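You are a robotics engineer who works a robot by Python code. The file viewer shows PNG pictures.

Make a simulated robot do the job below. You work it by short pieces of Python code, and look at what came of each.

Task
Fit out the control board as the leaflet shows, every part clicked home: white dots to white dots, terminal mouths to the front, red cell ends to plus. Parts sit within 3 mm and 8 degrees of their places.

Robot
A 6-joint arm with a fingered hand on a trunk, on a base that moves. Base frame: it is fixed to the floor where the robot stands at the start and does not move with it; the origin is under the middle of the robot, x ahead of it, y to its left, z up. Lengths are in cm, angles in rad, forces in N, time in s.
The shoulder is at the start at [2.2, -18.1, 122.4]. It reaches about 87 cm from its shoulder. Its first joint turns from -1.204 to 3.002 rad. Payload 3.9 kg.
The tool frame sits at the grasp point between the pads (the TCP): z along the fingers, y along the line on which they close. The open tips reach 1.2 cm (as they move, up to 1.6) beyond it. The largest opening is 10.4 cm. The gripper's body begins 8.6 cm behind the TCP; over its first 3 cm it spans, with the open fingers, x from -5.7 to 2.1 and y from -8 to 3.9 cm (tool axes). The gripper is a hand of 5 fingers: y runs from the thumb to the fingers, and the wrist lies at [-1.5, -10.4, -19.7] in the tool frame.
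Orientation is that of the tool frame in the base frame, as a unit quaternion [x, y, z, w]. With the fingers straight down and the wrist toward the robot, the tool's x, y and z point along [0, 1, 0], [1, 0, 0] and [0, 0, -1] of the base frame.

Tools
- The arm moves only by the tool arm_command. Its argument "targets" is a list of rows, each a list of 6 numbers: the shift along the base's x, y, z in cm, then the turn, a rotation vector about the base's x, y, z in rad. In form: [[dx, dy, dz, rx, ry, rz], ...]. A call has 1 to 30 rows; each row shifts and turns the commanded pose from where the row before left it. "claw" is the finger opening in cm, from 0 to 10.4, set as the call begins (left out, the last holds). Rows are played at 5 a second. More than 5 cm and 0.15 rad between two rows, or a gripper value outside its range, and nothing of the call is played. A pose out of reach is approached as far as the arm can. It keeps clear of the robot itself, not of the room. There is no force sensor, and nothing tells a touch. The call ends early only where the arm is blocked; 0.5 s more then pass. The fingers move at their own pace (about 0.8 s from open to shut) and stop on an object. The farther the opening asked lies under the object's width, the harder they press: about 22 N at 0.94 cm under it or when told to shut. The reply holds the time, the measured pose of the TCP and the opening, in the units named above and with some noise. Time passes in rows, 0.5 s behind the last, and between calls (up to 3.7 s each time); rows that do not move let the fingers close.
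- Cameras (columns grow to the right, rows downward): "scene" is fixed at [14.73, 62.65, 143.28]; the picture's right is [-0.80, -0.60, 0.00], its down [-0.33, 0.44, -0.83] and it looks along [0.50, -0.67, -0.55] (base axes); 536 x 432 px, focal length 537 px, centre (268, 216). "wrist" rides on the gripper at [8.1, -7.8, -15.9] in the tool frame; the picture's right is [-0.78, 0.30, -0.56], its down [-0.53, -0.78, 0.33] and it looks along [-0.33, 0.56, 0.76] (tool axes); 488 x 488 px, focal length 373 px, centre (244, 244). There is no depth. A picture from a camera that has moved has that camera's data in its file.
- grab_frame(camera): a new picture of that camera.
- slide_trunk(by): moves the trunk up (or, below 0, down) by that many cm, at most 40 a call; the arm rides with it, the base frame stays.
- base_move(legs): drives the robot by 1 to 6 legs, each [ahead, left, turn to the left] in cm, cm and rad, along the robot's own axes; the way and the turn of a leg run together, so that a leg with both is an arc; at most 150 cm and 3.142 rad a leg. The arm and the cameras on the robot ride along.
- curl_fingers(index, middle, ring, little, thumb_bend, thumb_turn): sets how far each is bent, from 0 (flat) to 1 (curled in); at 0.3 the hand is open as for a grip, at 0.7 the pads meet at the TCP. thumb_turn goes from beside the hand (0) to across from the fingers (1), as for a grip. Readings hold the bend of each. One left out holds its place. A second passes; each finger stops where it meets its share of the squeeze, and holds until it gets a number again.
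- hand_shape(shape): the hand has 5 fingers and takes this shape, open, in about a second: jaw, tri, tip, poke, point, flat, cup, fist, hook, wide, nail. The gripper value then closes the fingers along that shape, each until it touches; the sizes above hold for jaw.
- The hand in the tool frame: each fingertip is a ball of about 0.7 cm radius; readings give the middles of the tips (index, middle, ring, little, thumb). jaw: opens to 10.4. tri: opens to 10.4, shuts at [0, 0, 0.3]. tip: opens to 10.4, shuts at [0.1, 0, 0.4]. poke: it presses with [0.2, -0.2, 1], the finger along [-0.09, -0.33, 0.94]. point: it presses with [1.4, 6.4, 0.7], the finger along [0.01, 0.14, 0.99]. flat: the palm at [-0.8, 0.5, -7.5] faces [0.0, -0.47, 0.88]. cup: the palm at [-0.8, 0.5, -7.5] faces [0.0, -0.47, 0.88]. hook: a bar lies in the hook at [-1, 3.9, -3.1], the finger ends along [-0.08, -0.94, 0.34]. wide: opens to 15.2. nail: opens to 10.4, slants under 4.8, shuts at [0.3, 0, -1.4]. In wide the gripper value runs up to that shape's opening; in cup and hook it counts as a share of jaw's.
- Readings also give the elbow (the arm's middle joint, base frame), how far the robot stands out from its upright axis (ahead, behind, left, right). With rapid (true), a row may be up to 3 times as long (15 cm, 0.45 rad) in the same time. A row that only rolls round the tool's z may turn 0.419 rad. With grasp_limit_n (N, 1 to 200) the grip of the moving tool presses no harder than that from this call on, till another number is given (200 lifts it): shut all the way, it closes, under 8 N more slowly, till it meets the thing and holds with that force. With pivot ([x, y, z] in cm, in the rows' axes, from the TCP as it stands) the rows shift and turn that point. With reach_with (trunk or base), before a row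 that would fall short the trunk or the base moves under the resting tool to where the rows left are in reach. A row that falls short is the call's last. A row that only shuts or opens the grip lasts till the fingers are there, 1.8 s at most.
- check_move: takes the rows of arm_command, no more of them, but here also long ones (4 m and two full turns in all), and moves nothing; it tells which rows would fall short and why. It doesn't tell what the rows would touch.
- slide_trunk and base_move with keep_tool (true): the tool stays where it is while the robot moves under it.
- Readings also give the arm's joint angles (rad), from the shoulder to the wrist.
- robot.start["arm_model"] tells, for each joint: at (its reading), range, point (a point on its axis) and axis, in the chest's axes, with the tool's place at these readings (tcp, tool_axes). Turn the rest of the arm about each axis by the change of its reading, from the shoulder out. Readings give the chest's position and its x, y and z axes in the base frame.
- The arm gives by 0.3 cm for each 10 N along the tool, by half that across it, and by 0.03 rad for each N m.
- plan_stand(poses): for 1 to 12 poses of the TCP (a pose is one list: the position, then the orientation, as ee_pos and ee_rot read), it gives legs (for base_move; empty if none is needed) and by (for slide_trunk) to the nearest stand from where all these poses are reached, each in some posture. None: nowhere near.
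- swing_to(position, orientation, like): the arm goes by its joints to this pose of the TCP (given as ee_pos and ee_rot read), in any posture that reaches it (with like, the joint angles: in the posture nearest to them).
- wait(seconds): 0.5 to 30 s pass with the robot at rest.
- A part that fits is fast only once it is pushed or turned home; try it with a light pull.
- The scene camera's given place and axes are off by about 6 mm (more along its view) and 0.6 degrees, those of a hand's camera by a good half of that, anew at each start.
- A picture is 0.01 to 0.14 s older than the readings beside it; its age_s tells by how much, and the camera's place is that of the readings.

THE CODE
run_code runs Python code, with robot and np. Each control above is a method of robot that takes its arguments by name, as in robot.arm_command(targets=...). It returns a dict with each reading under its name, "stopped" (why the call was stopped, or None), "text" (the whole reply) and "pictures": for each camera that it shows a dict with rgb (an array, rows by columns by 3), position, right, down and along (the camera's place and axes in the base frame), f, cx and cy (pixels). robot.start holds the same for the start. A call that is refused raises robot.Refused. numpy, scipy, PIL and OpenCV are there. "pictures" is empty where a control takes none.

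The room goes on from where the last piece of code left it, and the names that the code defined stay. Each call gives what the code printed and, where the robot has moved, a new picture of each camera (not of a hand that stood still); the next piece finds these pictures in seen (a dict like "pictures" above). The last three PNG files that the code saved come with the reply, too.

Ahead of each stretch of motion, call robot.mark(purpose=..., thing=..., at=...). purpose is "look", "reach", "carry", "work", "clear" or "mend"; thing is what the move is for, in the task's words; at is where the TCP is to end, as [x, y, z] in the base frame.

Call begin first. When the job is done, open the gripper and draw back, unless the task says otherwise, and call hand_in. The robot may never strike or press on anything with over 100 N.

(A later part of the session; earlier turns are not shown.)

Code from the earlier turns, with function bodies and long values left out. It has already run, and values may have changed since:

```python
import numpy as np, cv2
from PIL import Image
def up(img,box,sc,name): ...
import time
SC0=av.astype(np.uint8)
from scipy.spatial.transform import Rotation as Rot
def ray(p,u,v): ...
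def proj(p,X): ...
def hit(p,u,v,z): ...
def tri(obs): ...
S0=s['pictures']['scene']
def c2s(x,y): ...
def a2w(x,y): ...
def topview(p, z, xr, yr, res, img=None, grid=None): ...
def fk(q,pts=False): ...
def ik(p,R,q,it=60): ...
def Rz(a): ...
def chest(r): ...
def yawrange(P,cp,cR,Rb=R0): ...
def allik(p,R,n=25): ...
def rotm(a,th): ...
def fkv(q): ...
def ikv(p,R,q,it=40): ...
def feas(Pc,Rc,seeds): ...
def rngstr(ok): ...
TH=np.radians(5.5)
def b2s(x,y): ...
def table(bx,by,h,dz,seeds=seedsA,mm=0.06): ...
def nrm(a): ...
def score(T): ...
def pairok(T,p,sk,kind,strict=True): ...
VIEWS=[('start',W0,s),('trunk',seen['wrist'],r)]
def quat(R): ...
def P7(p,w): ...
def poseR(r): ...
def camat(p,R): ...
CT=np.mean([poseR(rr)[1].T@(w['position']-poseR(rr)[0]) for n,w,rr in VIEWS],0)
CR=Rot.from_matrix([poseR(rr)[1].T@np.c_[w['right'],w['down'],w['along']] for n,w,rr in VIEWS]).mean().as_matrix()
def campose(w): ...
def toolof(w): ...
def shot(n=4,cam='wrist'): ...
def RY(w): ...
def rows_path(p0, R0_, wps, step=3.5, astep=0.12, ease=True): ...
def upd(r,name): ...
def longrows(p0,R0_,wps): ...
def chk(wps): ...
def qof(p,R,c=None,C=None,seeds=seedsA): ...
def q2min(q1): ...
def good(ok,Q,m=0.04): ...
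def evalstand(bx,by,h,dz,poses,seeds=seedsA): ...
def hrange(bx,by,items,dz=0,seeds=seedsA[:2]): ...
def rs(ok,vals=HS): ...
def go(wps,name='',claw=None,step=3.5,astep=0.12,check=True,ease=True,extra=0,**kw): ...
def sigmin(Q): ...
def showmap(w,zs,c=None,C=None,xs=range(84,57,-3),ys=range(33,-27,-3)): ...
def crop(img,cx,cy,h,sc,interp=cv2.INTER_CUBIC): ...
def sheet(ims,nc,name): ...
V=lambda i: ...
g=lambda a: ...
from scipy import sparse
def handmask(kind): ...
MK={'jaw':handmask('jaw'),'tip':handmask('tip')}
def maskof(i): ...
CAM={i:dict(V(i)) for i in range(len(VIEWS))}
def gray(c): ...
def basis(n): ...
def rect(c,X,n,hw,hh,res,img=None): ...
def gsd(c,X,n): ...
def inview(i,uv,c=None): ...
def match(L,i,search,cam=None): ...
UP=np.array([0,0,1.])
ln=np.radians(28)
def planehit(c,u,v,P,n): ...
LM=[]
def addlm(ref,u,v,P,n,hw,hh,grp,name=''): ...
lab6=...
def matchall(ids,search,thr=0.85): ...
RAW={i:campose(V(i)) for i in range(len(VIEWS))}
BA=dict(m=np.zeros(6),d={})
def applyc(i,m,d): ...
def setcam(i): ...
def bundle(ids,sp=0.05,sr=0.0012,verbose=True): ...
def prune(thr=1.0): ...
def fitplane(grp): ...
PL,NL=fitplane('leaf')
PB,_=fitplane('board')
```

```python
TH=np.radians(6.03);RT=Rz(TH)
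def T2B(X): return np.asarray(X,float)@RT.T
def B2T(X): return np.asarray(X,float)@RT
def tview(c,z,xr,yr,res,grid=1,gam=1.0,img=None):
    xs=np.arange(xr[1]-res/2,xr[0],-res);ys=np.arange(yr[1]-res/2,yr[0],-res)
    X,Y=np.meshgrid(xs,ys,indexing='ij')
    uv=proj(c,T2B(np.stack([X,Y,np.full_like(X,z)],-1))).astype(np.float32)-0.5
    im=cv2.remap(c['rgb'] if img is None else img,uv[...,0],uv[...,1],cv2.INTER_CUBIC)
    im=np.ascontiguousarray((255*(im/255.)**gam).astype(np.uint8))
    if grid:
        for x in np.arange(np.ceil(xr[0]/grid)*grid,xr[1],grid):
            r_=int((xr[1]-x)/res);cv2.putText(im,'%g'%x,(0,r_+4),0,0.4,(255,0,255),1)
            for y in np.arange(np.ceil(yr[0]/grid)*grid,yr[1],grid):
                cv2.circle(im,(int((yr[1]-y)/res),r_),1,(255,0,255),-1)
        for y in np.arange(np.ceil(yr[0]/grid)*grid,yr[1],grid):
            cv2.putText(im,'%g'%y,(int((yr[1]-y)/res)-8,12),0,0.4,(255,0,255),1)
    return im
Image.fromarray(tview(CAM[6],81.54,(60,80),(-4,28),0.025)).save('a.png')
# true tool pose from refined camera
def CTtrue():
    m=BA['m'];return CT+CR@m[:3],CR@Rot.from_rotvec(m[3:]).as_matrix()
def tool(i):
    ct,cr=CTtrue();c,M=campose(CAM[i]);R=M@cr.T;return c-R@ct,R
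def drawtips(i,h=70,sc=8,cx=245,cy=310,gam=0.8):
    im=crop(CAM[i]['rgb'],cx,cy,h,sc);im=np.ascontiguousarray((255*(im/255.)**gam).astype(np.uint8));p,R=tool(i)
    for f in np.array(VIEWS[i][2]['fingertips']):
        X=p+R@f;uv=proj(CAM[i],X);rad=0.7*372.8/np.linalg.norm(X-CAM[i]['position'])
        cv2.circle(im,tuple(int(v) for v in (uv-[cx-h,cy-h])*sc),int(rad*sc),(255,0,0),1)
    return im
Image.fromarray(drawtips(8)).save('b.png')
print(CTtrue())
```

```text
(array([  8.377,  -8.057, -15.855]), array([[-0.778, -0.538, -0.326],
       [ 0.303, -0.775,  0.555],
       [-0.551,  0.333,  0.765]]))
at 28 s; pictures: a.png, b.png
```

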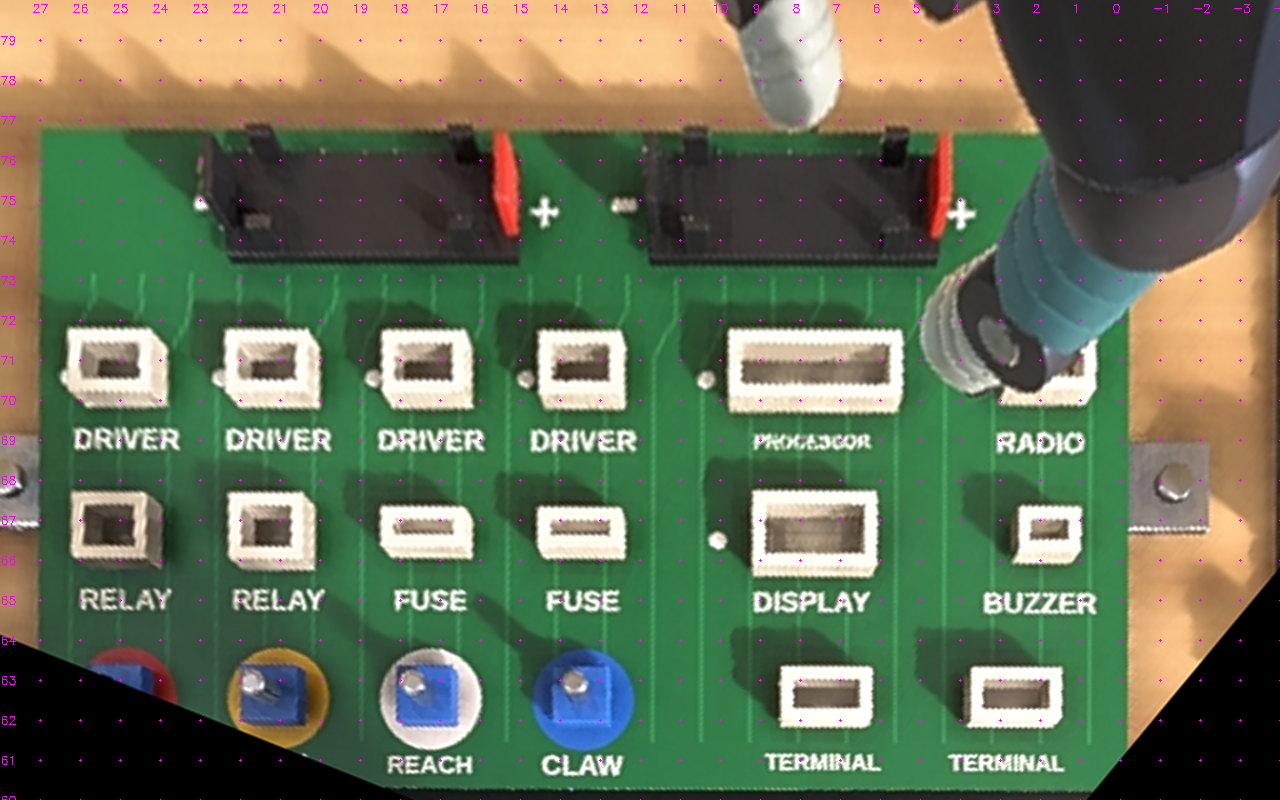

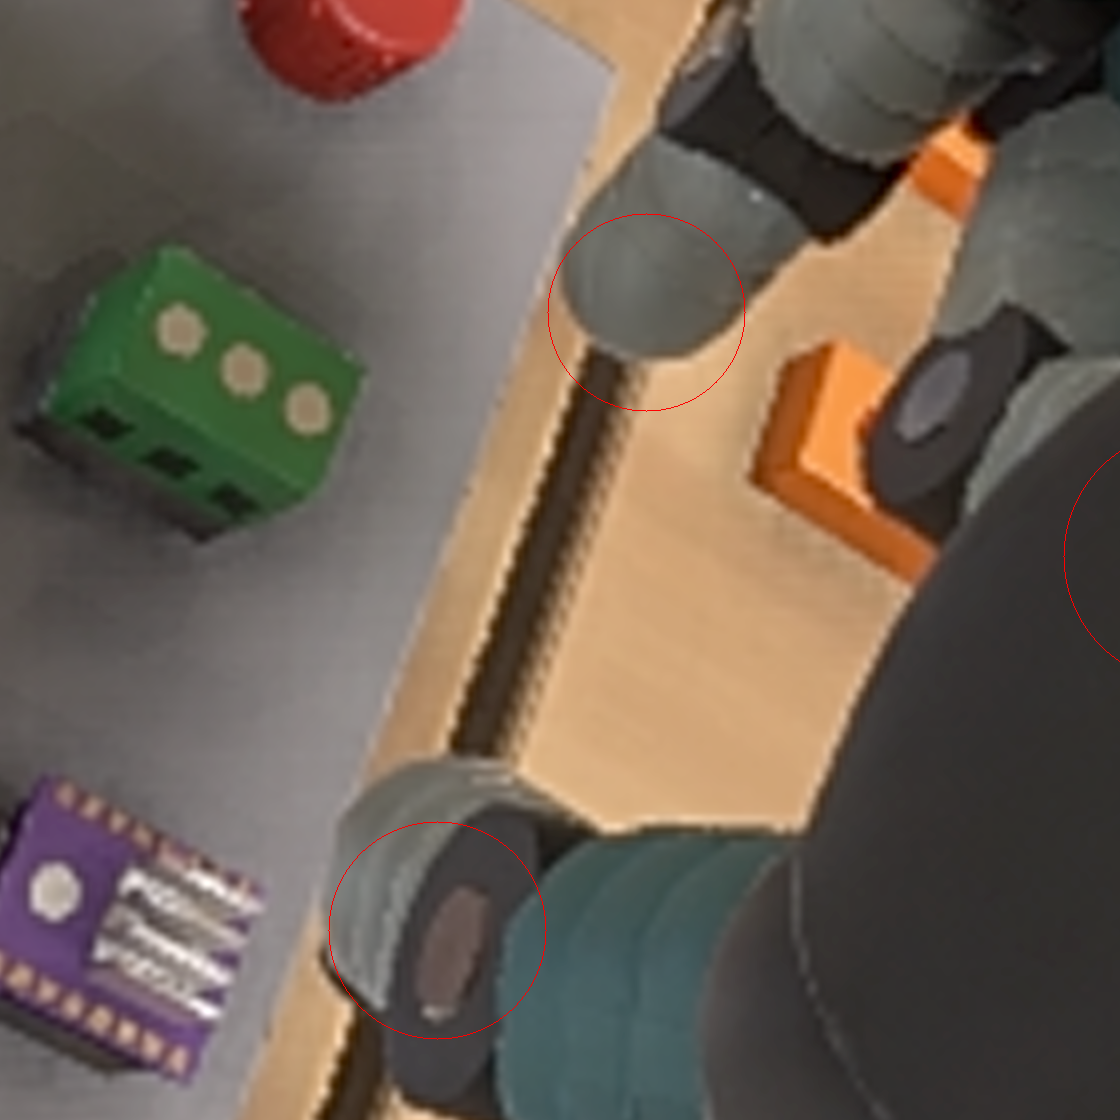

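```python
sheet([drawtips(3,40,7,280,222,0.7),drawtips(1,40,7,212,425,0.7),drawtips(6,40,7,268,265,.7),drawtips(6,40,7,235,355,.7)],2,'a.png')
sc8=shot(4,'scene');c=dict(CAM['S']);p,R=tool(8)
im=crop(sc8['rgb'],272,140,35,14).copy()
for f in np.array(VIEWS[8][2]['fingertips']):
    X=p+R@f;uv=proj(c,X);rad=0.7*537/np.linalg.norm(X-c['position'])
    cv2.circle(im,tuple(int(v) for v in (uv-[272-35,140-35])*14),int(rad*14),(255,0,0),1)
Image.fromarray(im).save('b.png')
```

```text
at 28 s; pictures: a.png, b.png
```

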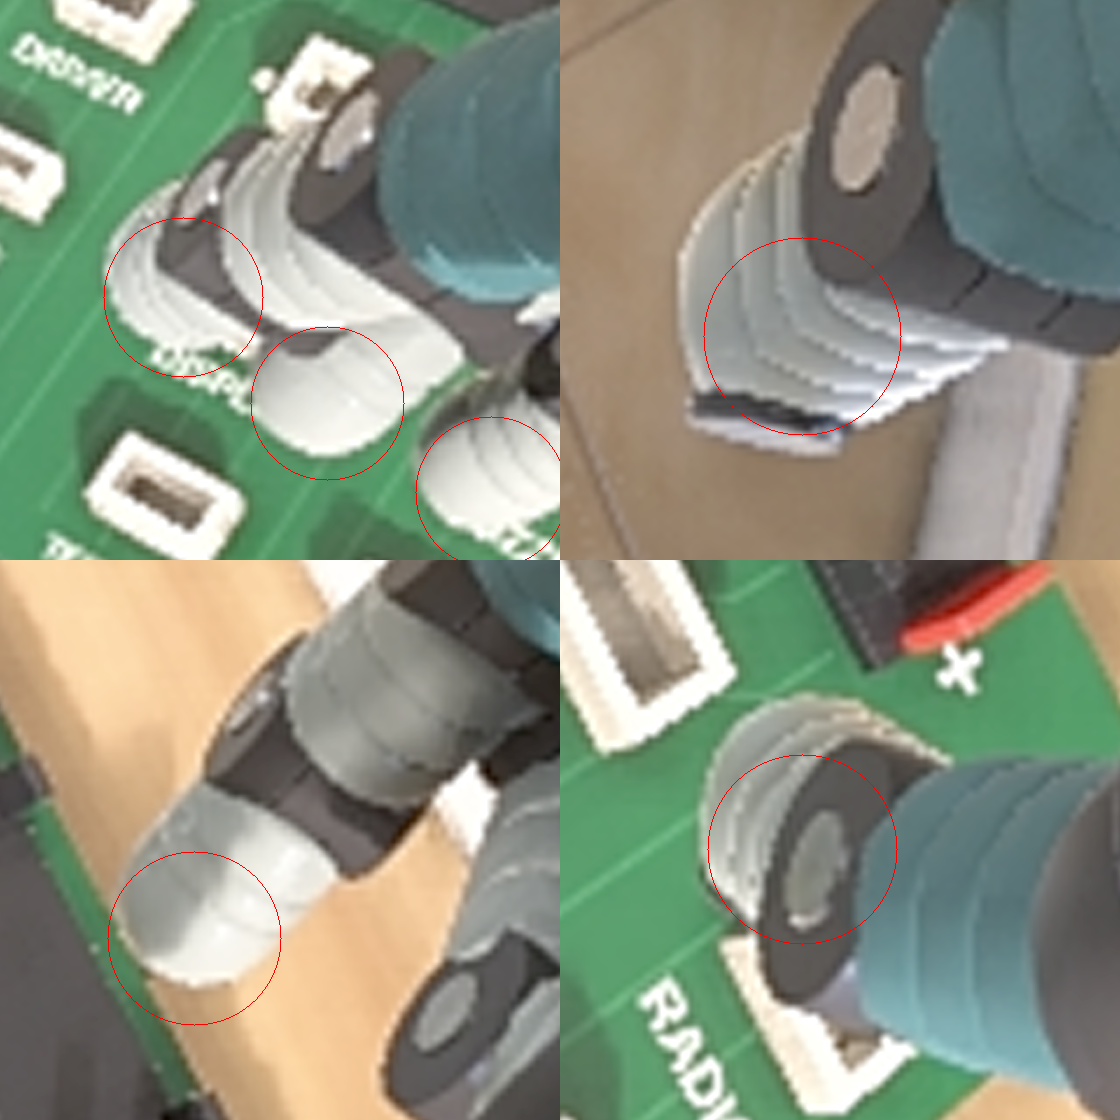

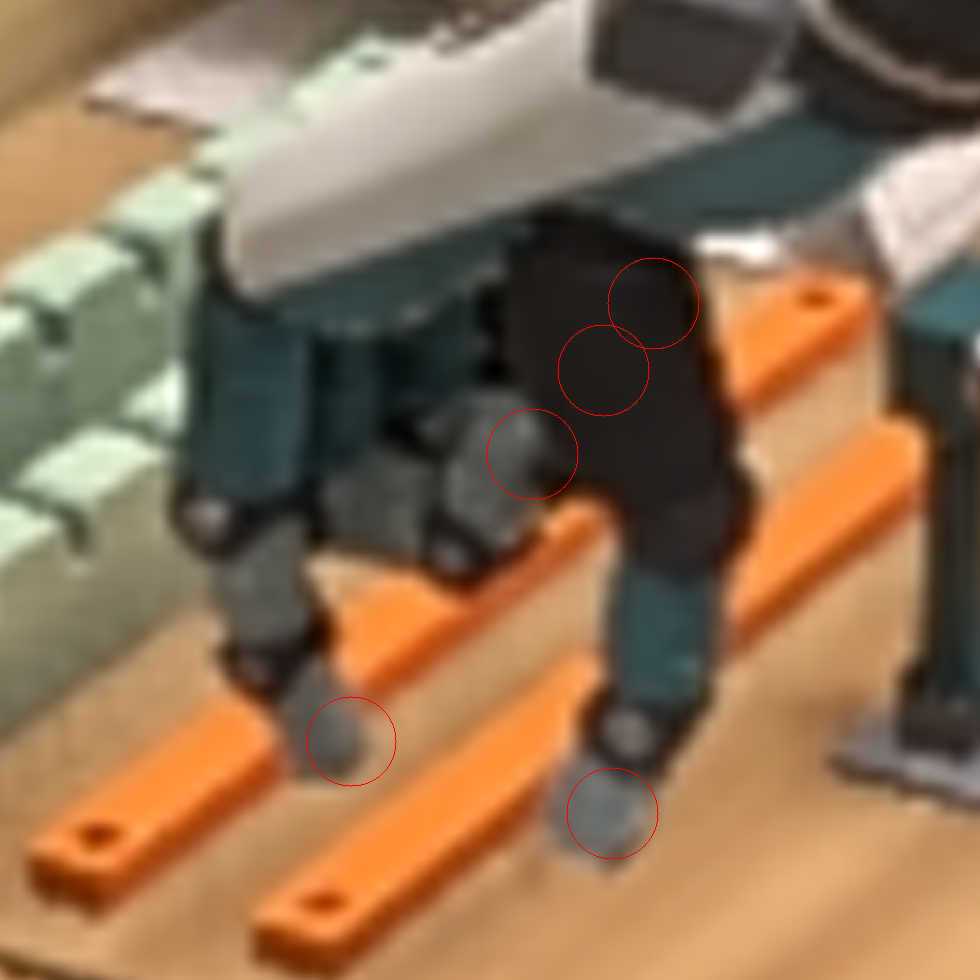

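```python
TIPOBS=[(np.array([0.02,2.21,0.4]),np.array([228+195/7,225+(912-560)/7]),1.5),(np.array([-1.14,5.91,0.42]),np.array([240+325/7,182+390/7]),1.5),(np.array([-0.08,-5.91,0.23]),np.array([172+(780-560)/7,385+322/7]),3.0)]
def tipres(m):
    ct=CT+CR@m[:3];cr=CR@Rot.from_rotvec(m[3:]).as_matrix();out=[]
    for X,uv,sg in TIPOBS:
        Y=(X-ct)@cr;out.append((244+372.8*Y[:2]/Y[2]-uv)/sg)
    return np.concatenate(out)
EXTRA=[tipres]
def bundle(ids,sp=0.05,sr=0.0012,verbose=True):
    Ls=[L for L in LM if sum(i in ids for i in L['obs'])>=2]
    O={i:[(j,*L['obs'][i]) for j,L in enumerate(Ls) if i in L['obs']] for i in ids}
    O={i:np.array(o) for i,o in O.items() if len(o)};ids=list(O);n=len(ids)
    x0=np.r_[BA['m'],np.concatenate([BA['d'].get(i,np.zeros(6)) for i in ids]),np.concatenate([L['X'] for L in Ls])]
    off=6+6*n;ne=sum(len(f(BA['m'])) for f in EXTRA)
    def resid(x):
        m=x[:6];X=x[off:].reshape(-1,3);out=[];pr=[m[:3]/0.3,m[3:]/0.005]
        for k,i in enumerate(ids):
            d=x[6+6*k:12+6*k];c,M=applyc(i,m,d);o=O[i];Y=(X[o[:,0].astype(int)]-c)@M;C=CAM[i]
            e=(np.c_[C['cx']+C['f']*Y[:,0]/Y[:,2],C['cy']+C['f']*Y[:,1]/Y[:,2]]-o[:,1:])/0.15
            nn=np.linalg.norm(e,axis=1,keepdims=True)+1e-9
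            out.append((e*np.sqrt(4*np.log1p(nn**2/4))/nn).ravel())
            pr+=[d[:3]/(0.7 if i=='S' else sp),d[3:]/(0.01 if i=='S' else sr)]
        return np.concatenate(out+pr+[f(m) for f in EXTRA])
    rows=[];cols=[];r0=0
    for k,i in enumerate(ids):
        for j in O[i][:,0].astype(int):
            for rr in(r0,r0+1):
                cs=list(range(6))+list(range(6+6*k,12+6*k))+list(range(off+3*j,off+3*j+3));rows+=[rr]*len(cs);cols+=cs
            r0+=2
    rows+=list(range(r0,r0+off));cols+=list(range(off));r0+=off
    for k in range(ne):rows+=[r0+k]*6;cols+=list(range(6))
    from scipy.optimize._numdiff import approx_derivative,group_columns
    Sp=sparse.csr_matrix((np.ones(len(rows)),(rows,cols)));gr=group_columns(Sp)
    x=x0.copy();lam=1e-7;f=resid(x)
    for it in range(40):
        J=approx_derivative(resid,x,method='2-point',abs_step=1e-6,f0=f,sparsity=(Sp,gr));H=(J.T@J).toarray();g_=J.T@f
        while True:
            dx=-np.linalg.solve(H+lam*np.diag(np.diag(H))+1e-6*np.eye(len(x)),g_);f2=resid(x+dx)
            if f2@f2<f@f or lam>1e3:break
            lam*=10
        gain=f@f-f2@f2;x=x+dx;f=f2;lam=max(lam/10,1e-10)
        if gain<1e-2:break
    BA['m']=x[:6];BA['cov']=np.linalg.inv(H+1e-6*np.eye(len(x)))[:6,:6]
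    for k,i in enumerate(ids):BA['d'][i]=x[6+6*k:12+6*k]
    for i in CAM:setcam(i)
    for j,L in enumerate(Ls):L['X']=x[off+3*j:off+3*j+3];L['ok']=True
    print('it',it,'mount',BA['m'][:3],np.degrees(BA['m'][3:]),'sd',np.sqrt(np.diag(BA['cov']))[:3],np.degrees(np.sqrt(np.diag(BA['cov']))[3:]),'extra',[f(BA['m']) for f in EXTRA])
    if verbose:
        for i in ids:
            e=np.array([np.linalg.norm(proj(CAM[i],L['X'])-L['obs'][i]) for L in Ls if i in L['obs']])
            print(i,len(e),'med %.2f'%np.median(e),'out',(e>1).sum(),BA['d'][i][:3],np.degrees(BA['d'][i][3:]))
bundle(list(CAM))
PL,NL=fitplane('leaf');PB,_=fitplane('board')
for L in LM:
    if L['grp'] in('mat','board') and L.get('ok'):print(L['name'],B2T(L['X']),len(L['obs']))
def T3(obs):
    X,e=tri([(CAM[i],u,v) for i,u,v in obs]);return B2T(X),e
print('mat BR',T3([(8,603/2.4,598/2.4),(0,1043/5,372/5)]))
Image.fromarray(tview(CAM[7],80.5,(62,85),(-30,-2),0.025,gam=0.8)).save('a.png')
Image.fromarray(tview(CAM[8],81.85,(62,85),(-32,-8),0.025,gam=0.7)).save('b.png')
```

```text
it 2 mount [-0.249  0.179 -0.296] [ 0.159 -0.487 -0.122] sd [0.045 0.055 0.069] [0.058 0.071 0.057] extra [array([-0.251,  1.024, -0.013, -0.055,  0.984, -0.256])]
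0 7 med 0.03 out 0 [-0.008 -0.027 -0.016] [-0.044  0.049 -0.035]
1 40 med 0.05 out 0 [ 0.007 -0.014 -0.02 ] [-0.043  0.039 -0.055]
2 111 med 0.06 out 0 [-0.006  0.042  0.034] [-0.009 -0.071  0.021]
3 74 med 0.03 out 0 [0.049 0.038 0.038] [-0.031 -0.107  0.056]
4 76 med 0.04 out 0 [ 0.032 -0.023 -0.018] [ 0.047 -0.026  0.009]
5 2 med 0.08 out 0 [-0.029  0.006 -0.   ] [0.007 0.039 0.01 ]
6 25 med 0.04 out 0 [-0.021  0.02  -0.031] [ 0.023  0.053 -0.08 ]
7 70 med 0.04 out 0 [-0.003 -0.087 -0.04 ] [0.018 0.059 0.039]
8 43 med 0.04 out 0 [-0.02   0.05   0.056] [ 0.074 -0.033  0.015]
S 122 med 0.06 out 0 [-0.082 -0.546 -0.59 ] [0.362 0.491 0.135]
leaf [88.903  2.645 88.18 ] [-0.862 -0.09   0.499] rms 0.026134544522579885 110 111
board [64.417 23.001 81.524] [-0.002 -0.002  1.   ] rms 0.02582546766631926 21 21
d1 [69.046 25.31  81.559] 1
d1 [68.965 24.117 81.563] 4
d2 [68.939 21.476 81.53 ] 4
d2 [68.918 20.374 81.554] 4
d3 [68.964 17.688 81.494] 4
d3 [68.942 16.587 81.526] 4
d4 [68.877 13.837 81.518] 3
d4 [68.868 12.752 81.524] 3
r1 [65.007 25.304 81.517] 4
r1 [64.986 24.187 81.546] 4
r2 [65.012 21.518 81.486] 4
r2 [64.975 20.383 81.556] 4
f1 [64.951 17.107 81.511] 4
f2 [64.924 13.302 81.543] 5
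kw [60.808 17.713 81.502] 4
kw [60.797 16.6   81.512] 4
kb [60.811 13.297 81.542] 5
disp [64.905  8.179 81.523] 2
disp [64.916  7.099 81.462] 3
t1 [60.858  6.793 81.487] 3
t2 [60.805  3.326 81.531] 2
t2 [60.867  2.317 81.559] 1
buzz [64.849  2.477 81.489] 2
buzz [64.861  1.378 81.444] 2
plus1 [74.571 14.266 81.571] 3
plus2 [74.512  3.869 81.499] 3
dotdisp [66.411  9.98  81.566] 3
dA [ 70.701 -26.753  81.824] 5
dB [ 66.213 -22.36   81.849] 4
radio [ 70.679 -23.345  81.858] 5
disp [ 75.683 -18.137  81.744] 4
proc [ 67.91  -10.501  81.739] 3
procchip [ 68.622 -12.233  81.782] 5
radiocan [ 70.679 -22.188  82.114] 2
tA [ 75.162 -26.226  82.58 ] 3
tB [66.262 -7.004 82.727] 2
mat BR (array([ 81.762, -29.722,  80.061]), [array([-0.3,  0. ]), array([ 0.1, -0. ])])
at 28 s; pictures: a.png, b.png
```

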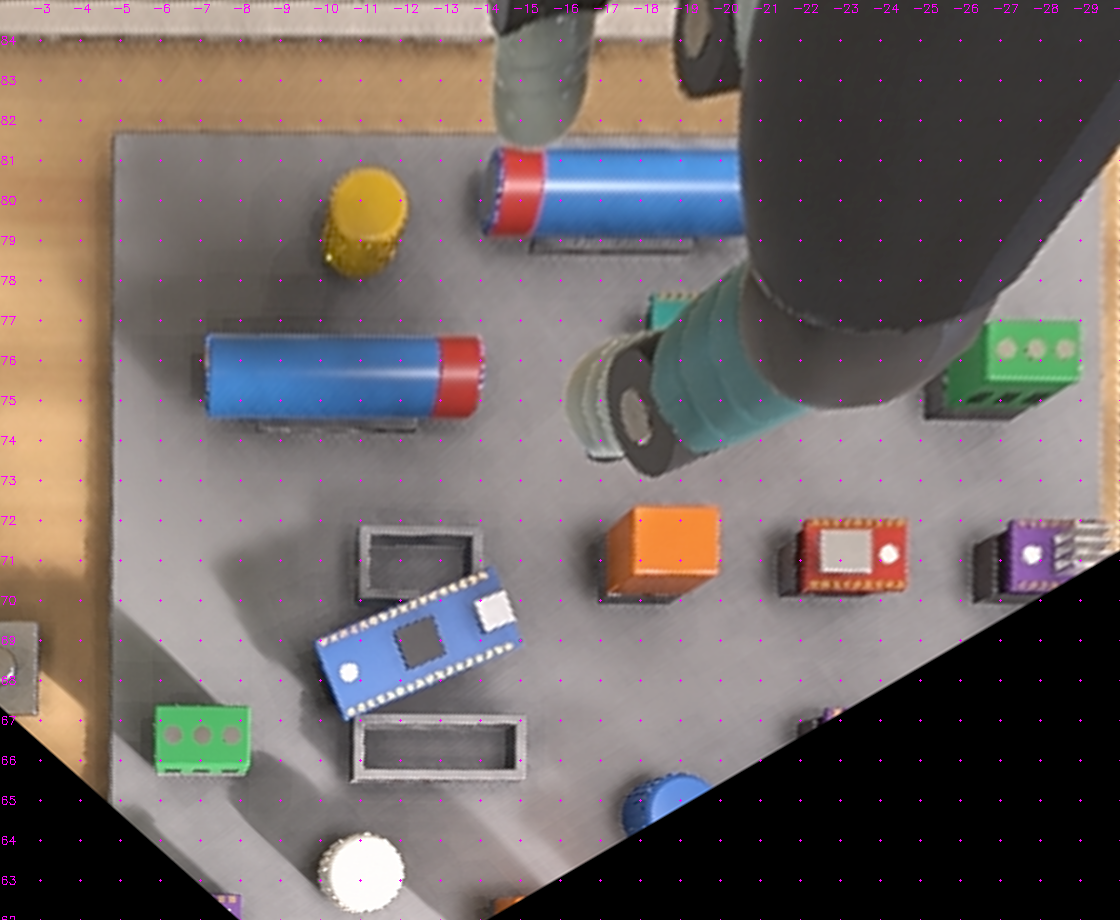

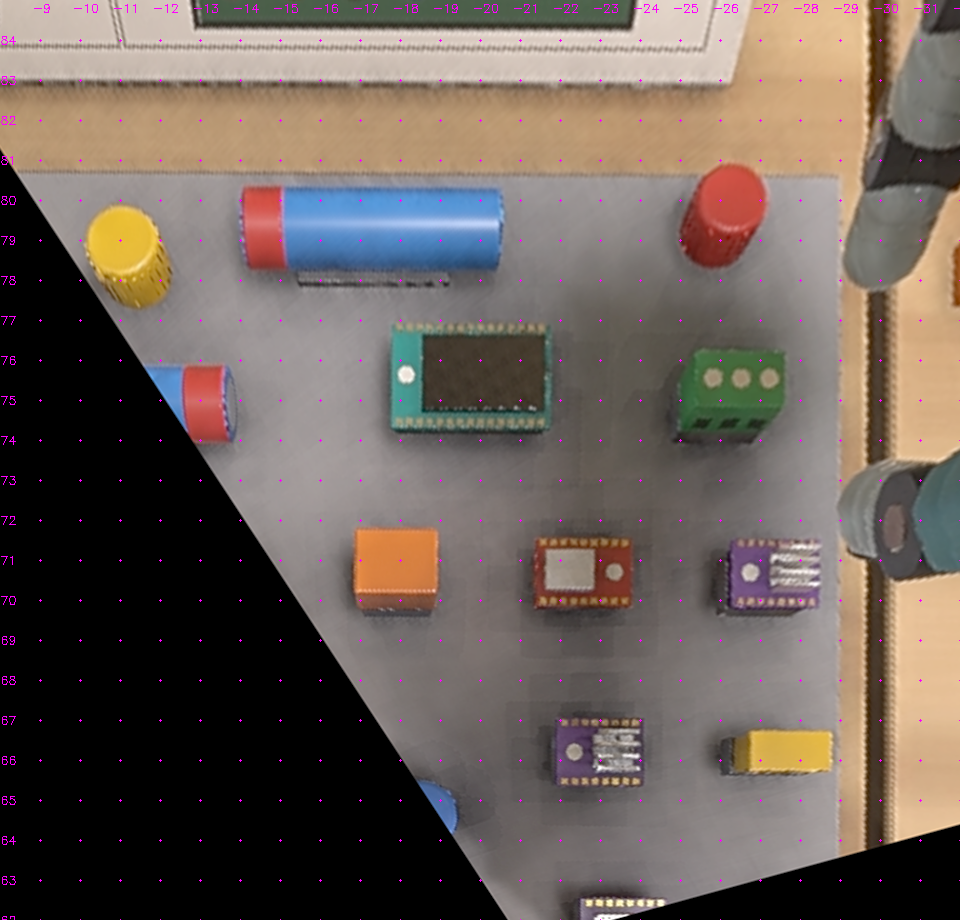

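```python
def cast(o,d,prims):
    # o (3,), d (n,3) in object frame -> labels
    n=len(d);tb=np.full(n,np.inf);lab=np.zeros(n,int);names_=['bg']
    def lid(s_):
        if s_ not in names_:names_.append(s_)
        return names_.index(s_)
    inv=1/np.where(np.abs(d)<1e-12,1e-12,d)
    for pr in prims:
        if pr[0]=='box':
            _,lo,hi,nm=pr[:4];t1=(np.array(lo)-o)*inv;t2=(np.array(hi)-o)*inv
            tn=np.minimum(t1,t2);tf=np.maximum(t1,t2).min(1);ax=tn.argmax(1);t=tn.max(1);h=(t<tf)&(t<tb)
            top=pr[4] if len(pr)>4 else nm+'z'
            ids=np.array([lid(nm+'x'),lid(nm+'y'),lid(top)]);lab[h]=ids[ax[h]];tb[h]=t[h]
        elif pr[0]=='cyl':
            _,c,rad,a0,a1,ax,nm,ns=pr;i,j=[k for k in range(3) if k!=ax]
            ox,oy=o[i]-c[0],o[j]-c[1];A=d[:,i]**2+d[:,j]**2;B_=ox*d[:,i]+oy*d[:,j];D=B_**2-A*(ox**2+oy**2-rad**2)
            sq=np.sqrt(np.maximum(D,0));ts,te=(-B_-sq)/A,(-B_+sq)/A
            z1,z2=(a0-o[ax])*inv[:,ax],(a1-o[ax])*inv[:,ax];zn,zf=np.minimum(z1,z2),np.maximum(z1,z2)
            t=np.maximum(ts,zn);h=(D>0)&(t<np.minimum(te,zf))&(t<tb)
            ang=((np.arctan2(oy+t*d[:,j],ox+t*d[:,i])/(2*np.pi)+0.5)*ns).astype(int)%ns
            ids=np.array([lid(nm+'s%d'%k) for k in range(ns)]);cap=lid(nm+'c')
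            lab[h]=np.where(zn>ts,cap,ids[ang])[h];tb[h]=t[h]
        elif pr[0]=='sph':
            _,c,rad,nm=pr;oc=o-np.array(c);A=(d*d).sum(1);B_=d@oc;D=B_**2-A*(oc@oc-rad**2);t=(-B_-np.sqrt(np.maximum(D,0)))/A
            h=(D>0)&(t<tb);lab[h]=lid(nm);tb[h]=t[h]
    return lab,names_
def corners(prims):
    P=[]
    for pr in prims:
        if pr[0]=='box':lo,hi=pr[1],pr[2]
        elif pr[0]=='cyl':
            _,c,rad,a0,a1,ax=pr[:6];i,j=[k for k in range(3) if k!=ax];lo=np.zeros(3);hi=np.zeros(3);lo[[i,j,ax]]=c[0]-rad,c[1]-rad,a0;hi[[i,j,ax]]=c[0]+rad,c[1]+rad,a1
        else:continue
        P+=[[a[0],b[1],c_[2]] for a in(lo,hi) for b in(lo,hi) for c_ in(lo,hi)]
    return np.array(P)
SS=4
class Patch:
    def __init__(s_,i,model,x,mask=None,pad=3,cam=None):
        s_.i=i;s_.c=CAM[i] if cam is None else cam;pos,R,prims=model(x,i);uv=proj(s_.c,corners(prims)@R.T+pos);H,W=s_.c['rgb'].shape[:2]
        s_.x0,s_.y0=np.maximum(np.floor(uv.min(0)).astype(int)-pad-3,0);s_.x1,s_.y1=np.minimum(np.ceil(uv.max(0)).astype(int)+pad+3,[W,H])
        s_.h,s_.w=s_.y1-s_.y0,s_.x1-s_.x0;s_.ok=s_.h>6 and s_.w>6
        if not s_.ok:return
        U,V_=np.meshgrid(s_.x0+(np.arange(s_.w*SS)+.5)/SS,s_.y0+(np.arange(s_.h*SS)+.5)/SS)
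        jr=np.random.default_rng(1);U=U+(jr.random(U.shape)-.5)/SS;V_=V_+(jr.random(U.shape)-.5)/SS;c=s_.c
        s_.d=(c['along']+c['right']*((U-c['cx'])/c['f'])[...,None]+c['down']*((V_-c['cy'])/c['f'])[...,None]).reshape(-1,3)
        m=uv.mean(0);s_.sec=((np.arctan2(V_-m[1],U-m[0])/(2*np.pi)+.5)*12).astype(int).ravel()%12
        s_.img=c['rgb'][s_.y0:s_.y1,s_.x0:s_.x1].astype(np.float32)
        lab,nm=cast((c['position']-pos)@R,s_.d@R,prims);ign=np.array([n_.startswith('!') for n_ in nm])[lab].reshape(s_.h,SS,s_.w,SS).any((1,3))
        fg=((lab>0)&~np.array([n_.startswith('!') for n_ in nm])[lab]).reshape(s_.h,SS,s_.w,SS).any((1,3)).astype(np.uint8)
        mk=(maskof(i) if mask is None else mask)[s_.y0:s_.y1,s_.x0:s_.x1]
        s_.roi=(cv2.dilate(fg,cv2.getStructuringElement(cv2.MORPH_ELLIPSE,(2*pad+1,2*pad+1)))>0)&(mk==0)&~ign
        s_.ok=s_.roi.sum()>40;s_.wt=np.ones(s_.roi.sum());s_.model=model
    def synth(s_,x):
        pos,R,prims=s_.model(x,s_.i);lab,nm=cast((s_.c['position']-pos)@R,s_.d@R,prims);K=len(nm)+11
        lab=np.where(lab==0,s_.sec,lab+11).reshape(s_.h*SS,s_.w*SS)
        pix=(np.arange(s_.h*SS)[:,None]//SS)*s_.w+np.arange(s_.w*SS)[None]//SS
        A=np.bincount((pix*K+lab).ravel(),minlength=s_.h*s_.w*K).reshape(s_.h,s_.w,K).astype(np.float32)/SS**2
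        A=cv2.GaussianBlur(A,(5,5),0.45)[s_.roi].astype(float);y=s_.img[s_.roi];Aw=A*s_.wt[:,None]
        col=np.linalg.solve(Aw.T@A+1e-2*np.eye(K),Aw.T@y+1e-2*y.mean(0));s_.pred=A@col;return s_.pred-y
    def res(s_,x): return (s_.synth(x)*np.sqrt(s_.wt)[:,None]).ravel()/25
    def reweight(s_,x): e=np.linalg.norm(s_.synth(x),axis=1);s_.wt=1/(1+(e/45)**2)
def mfit(model,x0,free,views,prior=None,masks=None,iters=7,pad=3,quiet=False,cams=None):
    x=dict(x0);free=list(free);st=np.array([0.6 if k in('yaw','rx','ry') else 0.015 for k in free])
    def mk(v):
        y=dict(x);y.update(zip(free,v));return y
    v=np.array([x[k] for k in free],float);v0=v.copy();ps=np.array([(prior or {}).get(k,10. if k in('yaw','rx','ry') else 0.5) for k in free])
    for it in range(iters):
        if it in(0,3):
            P=[Patch(i,model,mk(v),(masks or {}).get(i),pad,(cams or {}).get(i)) for i in views];P=[p for p in P if p.ok]
        if it>0:
            for p in P:p.reweight(mk(v))
        F=lambda v_:np.concatenate([p.res(mk(v_)) for p in P]+[(v_-v0)/ps*3])
        f=F(v);J=np.stack([(F(v+e*s1)-F(v-e*s1))/(2*s1) for e,s1 in zip(np.eye(len(v)),st)],1)
        dv=-np.linalg.solve(J.T@J,J.T@f);best=(f@f,v)
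        for a in(0.5,1,2):
            f2=F(v+a*dv)
            if f2@f2<best[0]:best=(f2@f2,v+a*dv)
        v=best[1]
    sd=np.sqrt(np.diag(np.linalg.inv(J.T@J)))*2*np.sqrt(best[0]/len(f))
    x=mk(v)
    if not quiet:print(' '.join('%s=%.3f(%.3f)'%(k,a,b) for k,a,b in zip(free,v,sd)),'rms %.1f'%(25*np.sqrt(best[0]/len(f))),[p.i for p in P])
    return x
def overlay(i,model,x,size=380,gam=0.7,cam=None,half=None):
    c=CAM[i] if cam is None else cam;pos,R,prims=model(x,i);uv=proj(c,corners(prims)@R.T+pos);m=(uv.min(0)+uv.max(0))/2;h=half or (uv.max(0)-uv.min(0)).max()/2+6;sc=size/(2*h)
    im=crop(c['rgb'],m[0],m[1],h,sc);im=(255*(im/255.)**gam).astype(np.uint8);n=im.shape[0]
    U,V_=np.meshgrid(m[0]-h+(np.arange(n)+.5)/sc,m[1]-h+(np.arange(n)+.5)/sc)
    d=(c['along']+c['right']*((U-c['cx'])/c['f'])[...,None]+c['down']*((V_-c['cy'])/c['f'])[...,None]).reshape(-1,3)
    lab,nm=cast((c['position']-pos)@R,d@R,prims);base=np.array([hash(s_.rstrip('0123456789')) for s_ in nm])[lab].reshape(n,n)
    e=(base!=np.roll(base,1,0))|(base!=np.roll(base,1,1));e[0]=e[:,0]=False;im[e]=(0,255,255) if gam!=0.71 else (255,0,0);return im
def opose(x):
    return T2B([x['x'],x['y'],x['z']]),RT@Rot.from_euler('xyz',[x.get('rx',0),x.get('ry',0),x.get('yaw',0)],degrees=True).as_matrix()
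def sockprims(x):
    a,b,h=x['a'],x['b'],x['h'];A,B_=a+x['t'],b+x['t']   # z=0 is the rim
    return [('box',(-A,-B_,-h),(-a,B_,0),'w1','top'),('box',(a,-B_,-h),(A,B_,0),'w2','top'),('box',(-a,b,-h),(a,B_,0),'w3','top'),('box',(-a,-B_,-h),(a,-b,0),'w4','top'),('box',(-a,-b,-h),(a,b,-h+0.01),'fl')]
def sockm(x,i=None): return (*opose(x),sockprims(x))
x=dict(x=70.45,y=13.3,z=82.3,a=0.45,b=0.7,t=0.28,h=0.75,yaw=0)
t0=time.time()
x=mfit(sockm,x,['x','y','z','a','b','t','h','yaw'],[3,4,6,'S']);print(time.time()-t0)
sheet([overlay(i,sockm,x,480,0.71) for i in(3,4,6,'S')],2,'a.png')
```

```text
x=70.450(0.002) y=13.288(0.001) z=82.300(0.003) a=0.446(0.002) b=0.699(0.002) t=0.311(0.002) h=0.766(0.004) yaw=-0.051(0.072) rms 10.5 [3, 4, 6, 'S']
7.836790323257446
at 28 s; pictures: a.png
```

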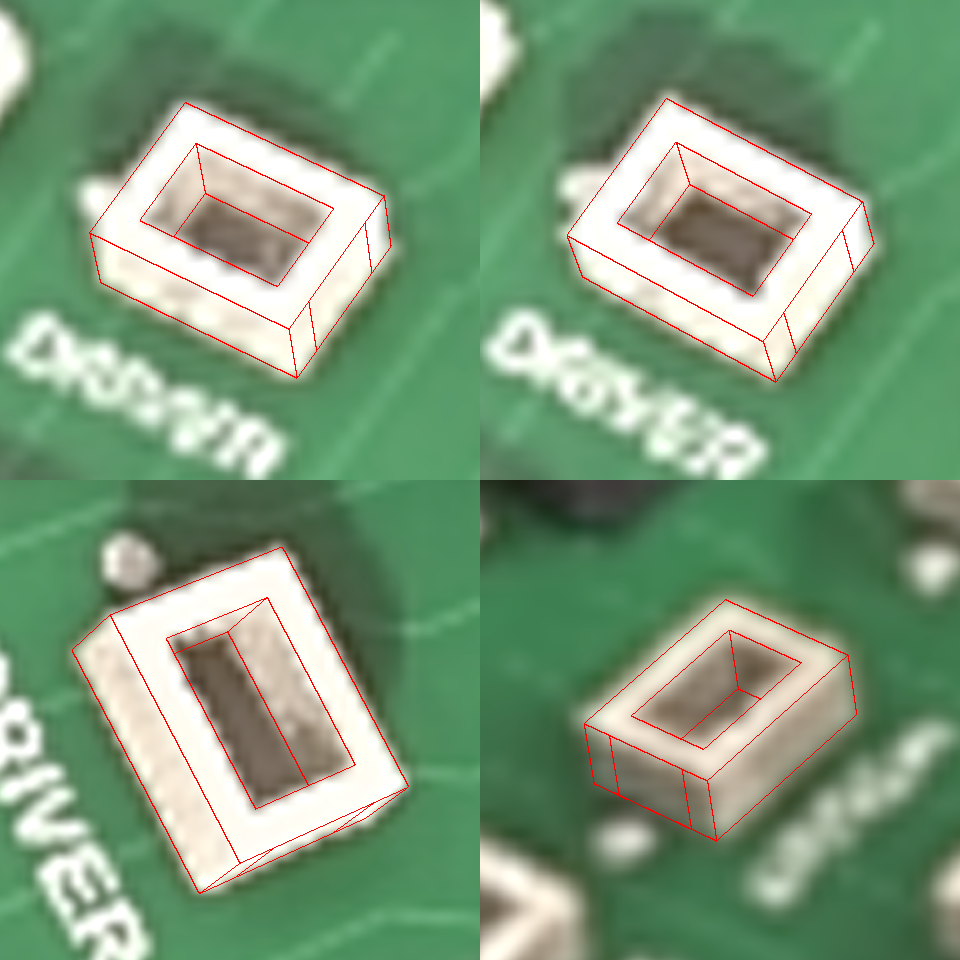

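```python
def sockprims(x):
    a,b,h=x['a'],x['b'],x['h'];A,B_=a+x['t'],b+x['t']
    return [('box',(-A,-B_,-h),(-a,B_,0),'w1','top'),('box',(a,-B_,-h),(A,B_,0),'w2','top'),('box',(-a,b,-h),(a,B_,0),'w3','top'),('box',(-a,-B_,-h),(a,-b,0),'w4','top'),('box',(-a,-b,-h),(a,b,-x.get('dp',h-0.01)),'fl')]
SOC={}
init={'d1':(70.5,24.7,.45,.7),'d2':(70.5,20.9,.45,.7),'d3':(70.5,17.1,.45,.7),'d4':(70.52,13.35,.45,.7),'proc':(70.45,7.55,.48,1.8),'r1':(66.5,24.7,.5,.65),'r2':(66.5,20.9,.5,.65),'f1':(66.45,17.1,.22,.72),'f2':(66.45,13.3,.22,.72),'disp':(66.45,7.6,.72,1.25),'buzz':(66.4,1.9,.3,.5),'t1':(62.45,7.3,.38,.85),'t2':(62.45,2.7,.38,.85),'radio':(70.4,1.9,.45,.85)}
t0=time.time()
for k,(a,b,c,d) in init.items():
    print(k,end=' ')
    vs=[6,'S']+([3,4] if k not in('proc','radio','buzz','t2','disp') else [])+([2] if k in('radio','buzz') else [])+([4] if k=='disp' else [])+([3] if k=='t2' else [])
    SOC[k]=mfit(sockm,dict(x=a,y=b,z=82.26,a=c,b=d,t=0.3,h=0.74,dp=0.68,yaw=0),['x','y','z','a','b','t','h','dp','yaw'],vs,iters=6)
print(time.time()-t0)
sheet([overlay(6,sockm,SOC[k],290,0.71) for k in SOC],4,'a.png')
```

```text
d1 x=70.503(0.002) y=24.712(0.002) z=82.304(0.003) a=0.447(0.002) b=0.702(0.002) t=0.311(0.002) h=0.761(0.004) dp=0.761(0.012) yaw=-0.497(0.081) rms 10.8 [6, 'S', 3, 4]
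d2 x=70.489(0.002) y=20.905(0.002) z=82.301(0.003) a=0.447(0.002) b=0.700(0.002) t=0.312(0.002) h=0.774(0.004) dp=0.762(0.008) yaw=-0.654(0.078) rms 10.7 [6, 'S', 3, 4]
d3 x=70.462(0.002) y=17.090(0.001) z=82.309(0.003) a=0.443(0.002) b=0.695(0.002) t=0.319(0.002) h=0.749(0.004) dp=0.737(0.008) yaw=-0.318(0.071) rms 10.6 [6, 'S', 3, 4]
d4 x=70.460(0.002) y=13.293(0.001) z=82.286(0.003) a=0.449(0.002) b=0.706(0.002) t=0.305(0.002) h=0.777(0.005) dp=0.747(0.007) yaw=-0.107(0.076) rms 10.5 [6, 'S', 3, 4]
proc x=70.428(0.002) y=7.572(0.002) z=82.277(0.003) a=0.495(0.002) b=1.790(0.002) t=0.324(0.002) h=0.732(0.004) dp=0.785(0.141) yaw=-0.266(0.036) rms 10.6 [6, 'S']
r1 x=66.488(0.001) y=24.715(0.001) z=82.328(0.002) a=0.506(0.001) b=0.609(0.001) t=0.295(0.002) h=0.772(0.004) dp=0.774(0.028) yaw=-0.344(0.074) rms 9.6 [6, 'S', 3, 4]
r2 x=66.479(0.001) y=20.912(0.001) z=82.300(0.003) a=0.501(0.002) b=0.609(0.002) t=0.305(0.002) h=0.744(0.005) dp=0.747(0.017) yaw=-0.228(0.080) rms 10.7 [6, 'S', 3, 4]
f1 x=66.470(0.001) y=17.114(0.001) z=82.270(0.003) a=0.171(0.002) b=0.711(0.002) t=0.320(0.002) h=0.737(0.004) dp=0.725(0.009) yaw=-0.413(0.066) rms 9.3 [6, 'S', 3, 4]
f2 x=66.444(0.001) y=13.299(0.001) z=82.288(0.003) a=0.176(0.002) b=0.719(0.002) t=0.313(0.002) h=0.743(0.005) dp=0.704(0.008) yaw=-0.446(0.063) rms 9.1 [6, 'S', 3, 4]
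disp x=66.406(0.001) y=7.593(0.001) z=82.295(0.003) a=0.596(0.001) b=1.198(0.002) t=0.322(0.002) h=0.693(0.005) dp=0.695(0.009) yaw=-0.363(0.042) rms 11.5 [6, 'S', 4]
buzz x=66.392(0.002) y=1.884(0.001) z=82.283(0.003) a=0.244(0.002) b=0.447(0.002) t=0.312(0.002) h=0.768(0.005) dp=0.776(0.048) yaw=-0.355(0.098) rms 9.9 [6, 'S', 2]
t1 x=62.405(0.001) y=7.311(0.001) z=82.279(0.002) a=0.349(0.001) b=0.802(0.001) t=0.312(0.001) h=0.742(0.005) dp=0.736(0.008) yaw=-0.306(0.043) rms 9.5 [6, 'S', 3, 4]
t2 x=62.387(0.001) y=2.700(0.001) z=82.289(0.002) a=0.352(0.001) b=0.804(0.001) t=0.301(0.001) h=0.761(0.005) dp=0.762(0.010) yaw=-0.205(0.049) rms 9.6 [6, 'S', 3]
radio x=70.419(0.003) y=1.876(0.003) z=82.245(0.005) a=0.307(0.004) b=0.801(0.005) t=0.319(0.005) h=0.731(0.008) dp=0.522(0.043) yaw=0.016(0.157) rms 11.2 [6, 'S', 2]
101.6482162475586
at 28 s; pictures: a.png
```

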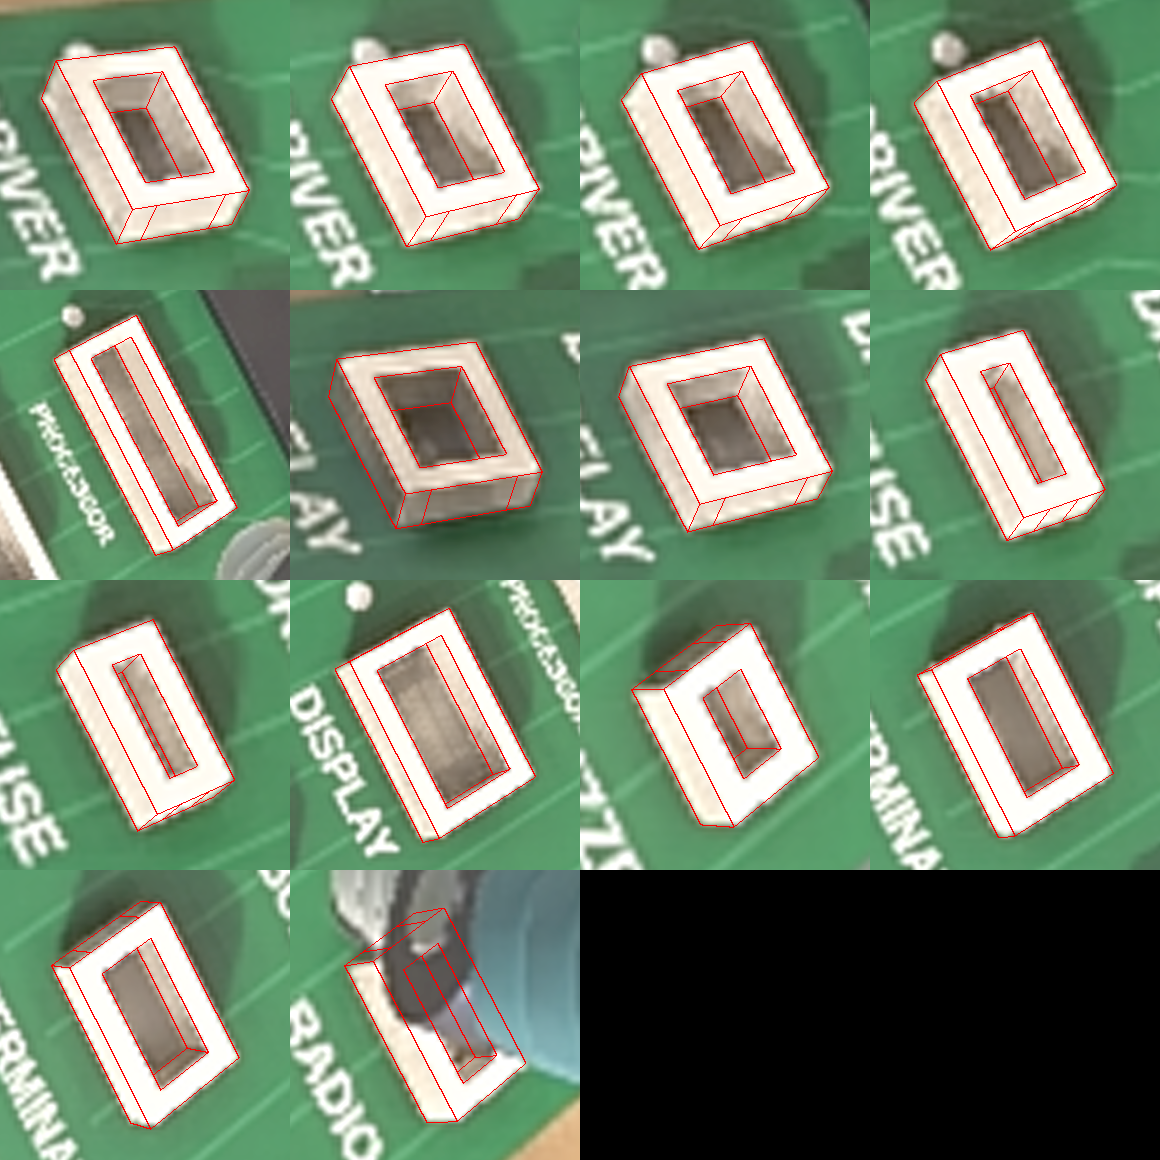

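```python
NE=mfit(sockm,dict(x=66.25,y=-12.85,z=80.7,a=.55,b=1.85,t=.2,h=.5,dp=.49,yaw=0),['x','y','z','a','b','t','h','yaw'],[7,0,2,'S'])
def drvprims(x):
    a,b=x['a'],x['b'];s_=x.get('s',1)
    P=[('box',(-a,-b,-x['tp']),(a,b,0),'pcb'),('box',(-a+x['i'],-b+x['i'],-x['hb']),(a-x['i'],b-x['i'],-x['tp']),'body'),
       ('cyl',(0,x['dy']),x['dr'],0,0.02,2,'dot',1),('box',(-x['ha'],x['hy']-x['hl'],0),(x['ha'],x['hy']+x['hl'],x['hh']),'hs'),
       ('box',(a-.22,-b+.08,0),(a-.06,b-.08,0.01),'pin1'),('box',(-a+.06,-b+.08,0),(-a+.22,b-.08,0.01),'pin2')]
    if x.get('nest'):P+=[('box',(-x['na'],-x['nb'],-x['nz']-x['nh']),(x['na'],x['nb'],-x['nz']),'nest')]
    if x.get('plug'):P+=[('box',(-x['pa'],-x['pb'],-x['hb']-x['pl']),(x['pa'],x['pb'],-x['hb']),'plug')]
    return P
def drvm(x,i=None): return (*opose(x),drvprims(x))
D0=dict(x=70.68,y=-27.3,z=81.83,yaw=0,a=.85,b=1.1,tp=.15,i=.02,hb=.8,dy=.58,dr=.22,ha=.45,hy=-.35,hl=.45,hh=.5,nest=1,na=.75,nb=1.0,nz=1.1,nh=.55)
dA=mfit(drvm,D0,['x','y','z','yaw','a','b','tp','hb','dy','dr','ha','hy','hl','hh','na','nb','nz','nh'],[8,7,0,2,'S'],iters=9)
sheet([overlay(i,drvm,dA,380,0.6) for i in(8,7,0,2,'S')]+[overlay(7,sockm,NE,380,.6)],3,'b.png')
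```

```text
x=66.228(0.001) y=-12.851(0.001) z=81.085(0.003) a=0.561(0.001) b=1.861(0.001) t=0.231(0.002) h=0.723(0.011) yaw=-0.253(0.041) rms 11.2 [7, 0, 2, 'S']
x=70.679(0.002) y=-27.322(0.003) z=81.818(0.004) yaw=0.035(0.104) a=0.851(0.002) b=1.038(0.003) tp=0.169(0.015) hb=0.715(0.011) dy=0.574(0.004) dr=0.217(0.002) ha=0.506(0.006) hy=-0.378(0.009) hl=0.423(0.007) hh=0.632(0.011) na=0.717(0.005) nb=1.114(0.006) nz=1.163(0.011) nh=0.327(0.014) rms 11.3 [8, 7, 0, 2, 'S']
at 28 s; pictures: b.png
```

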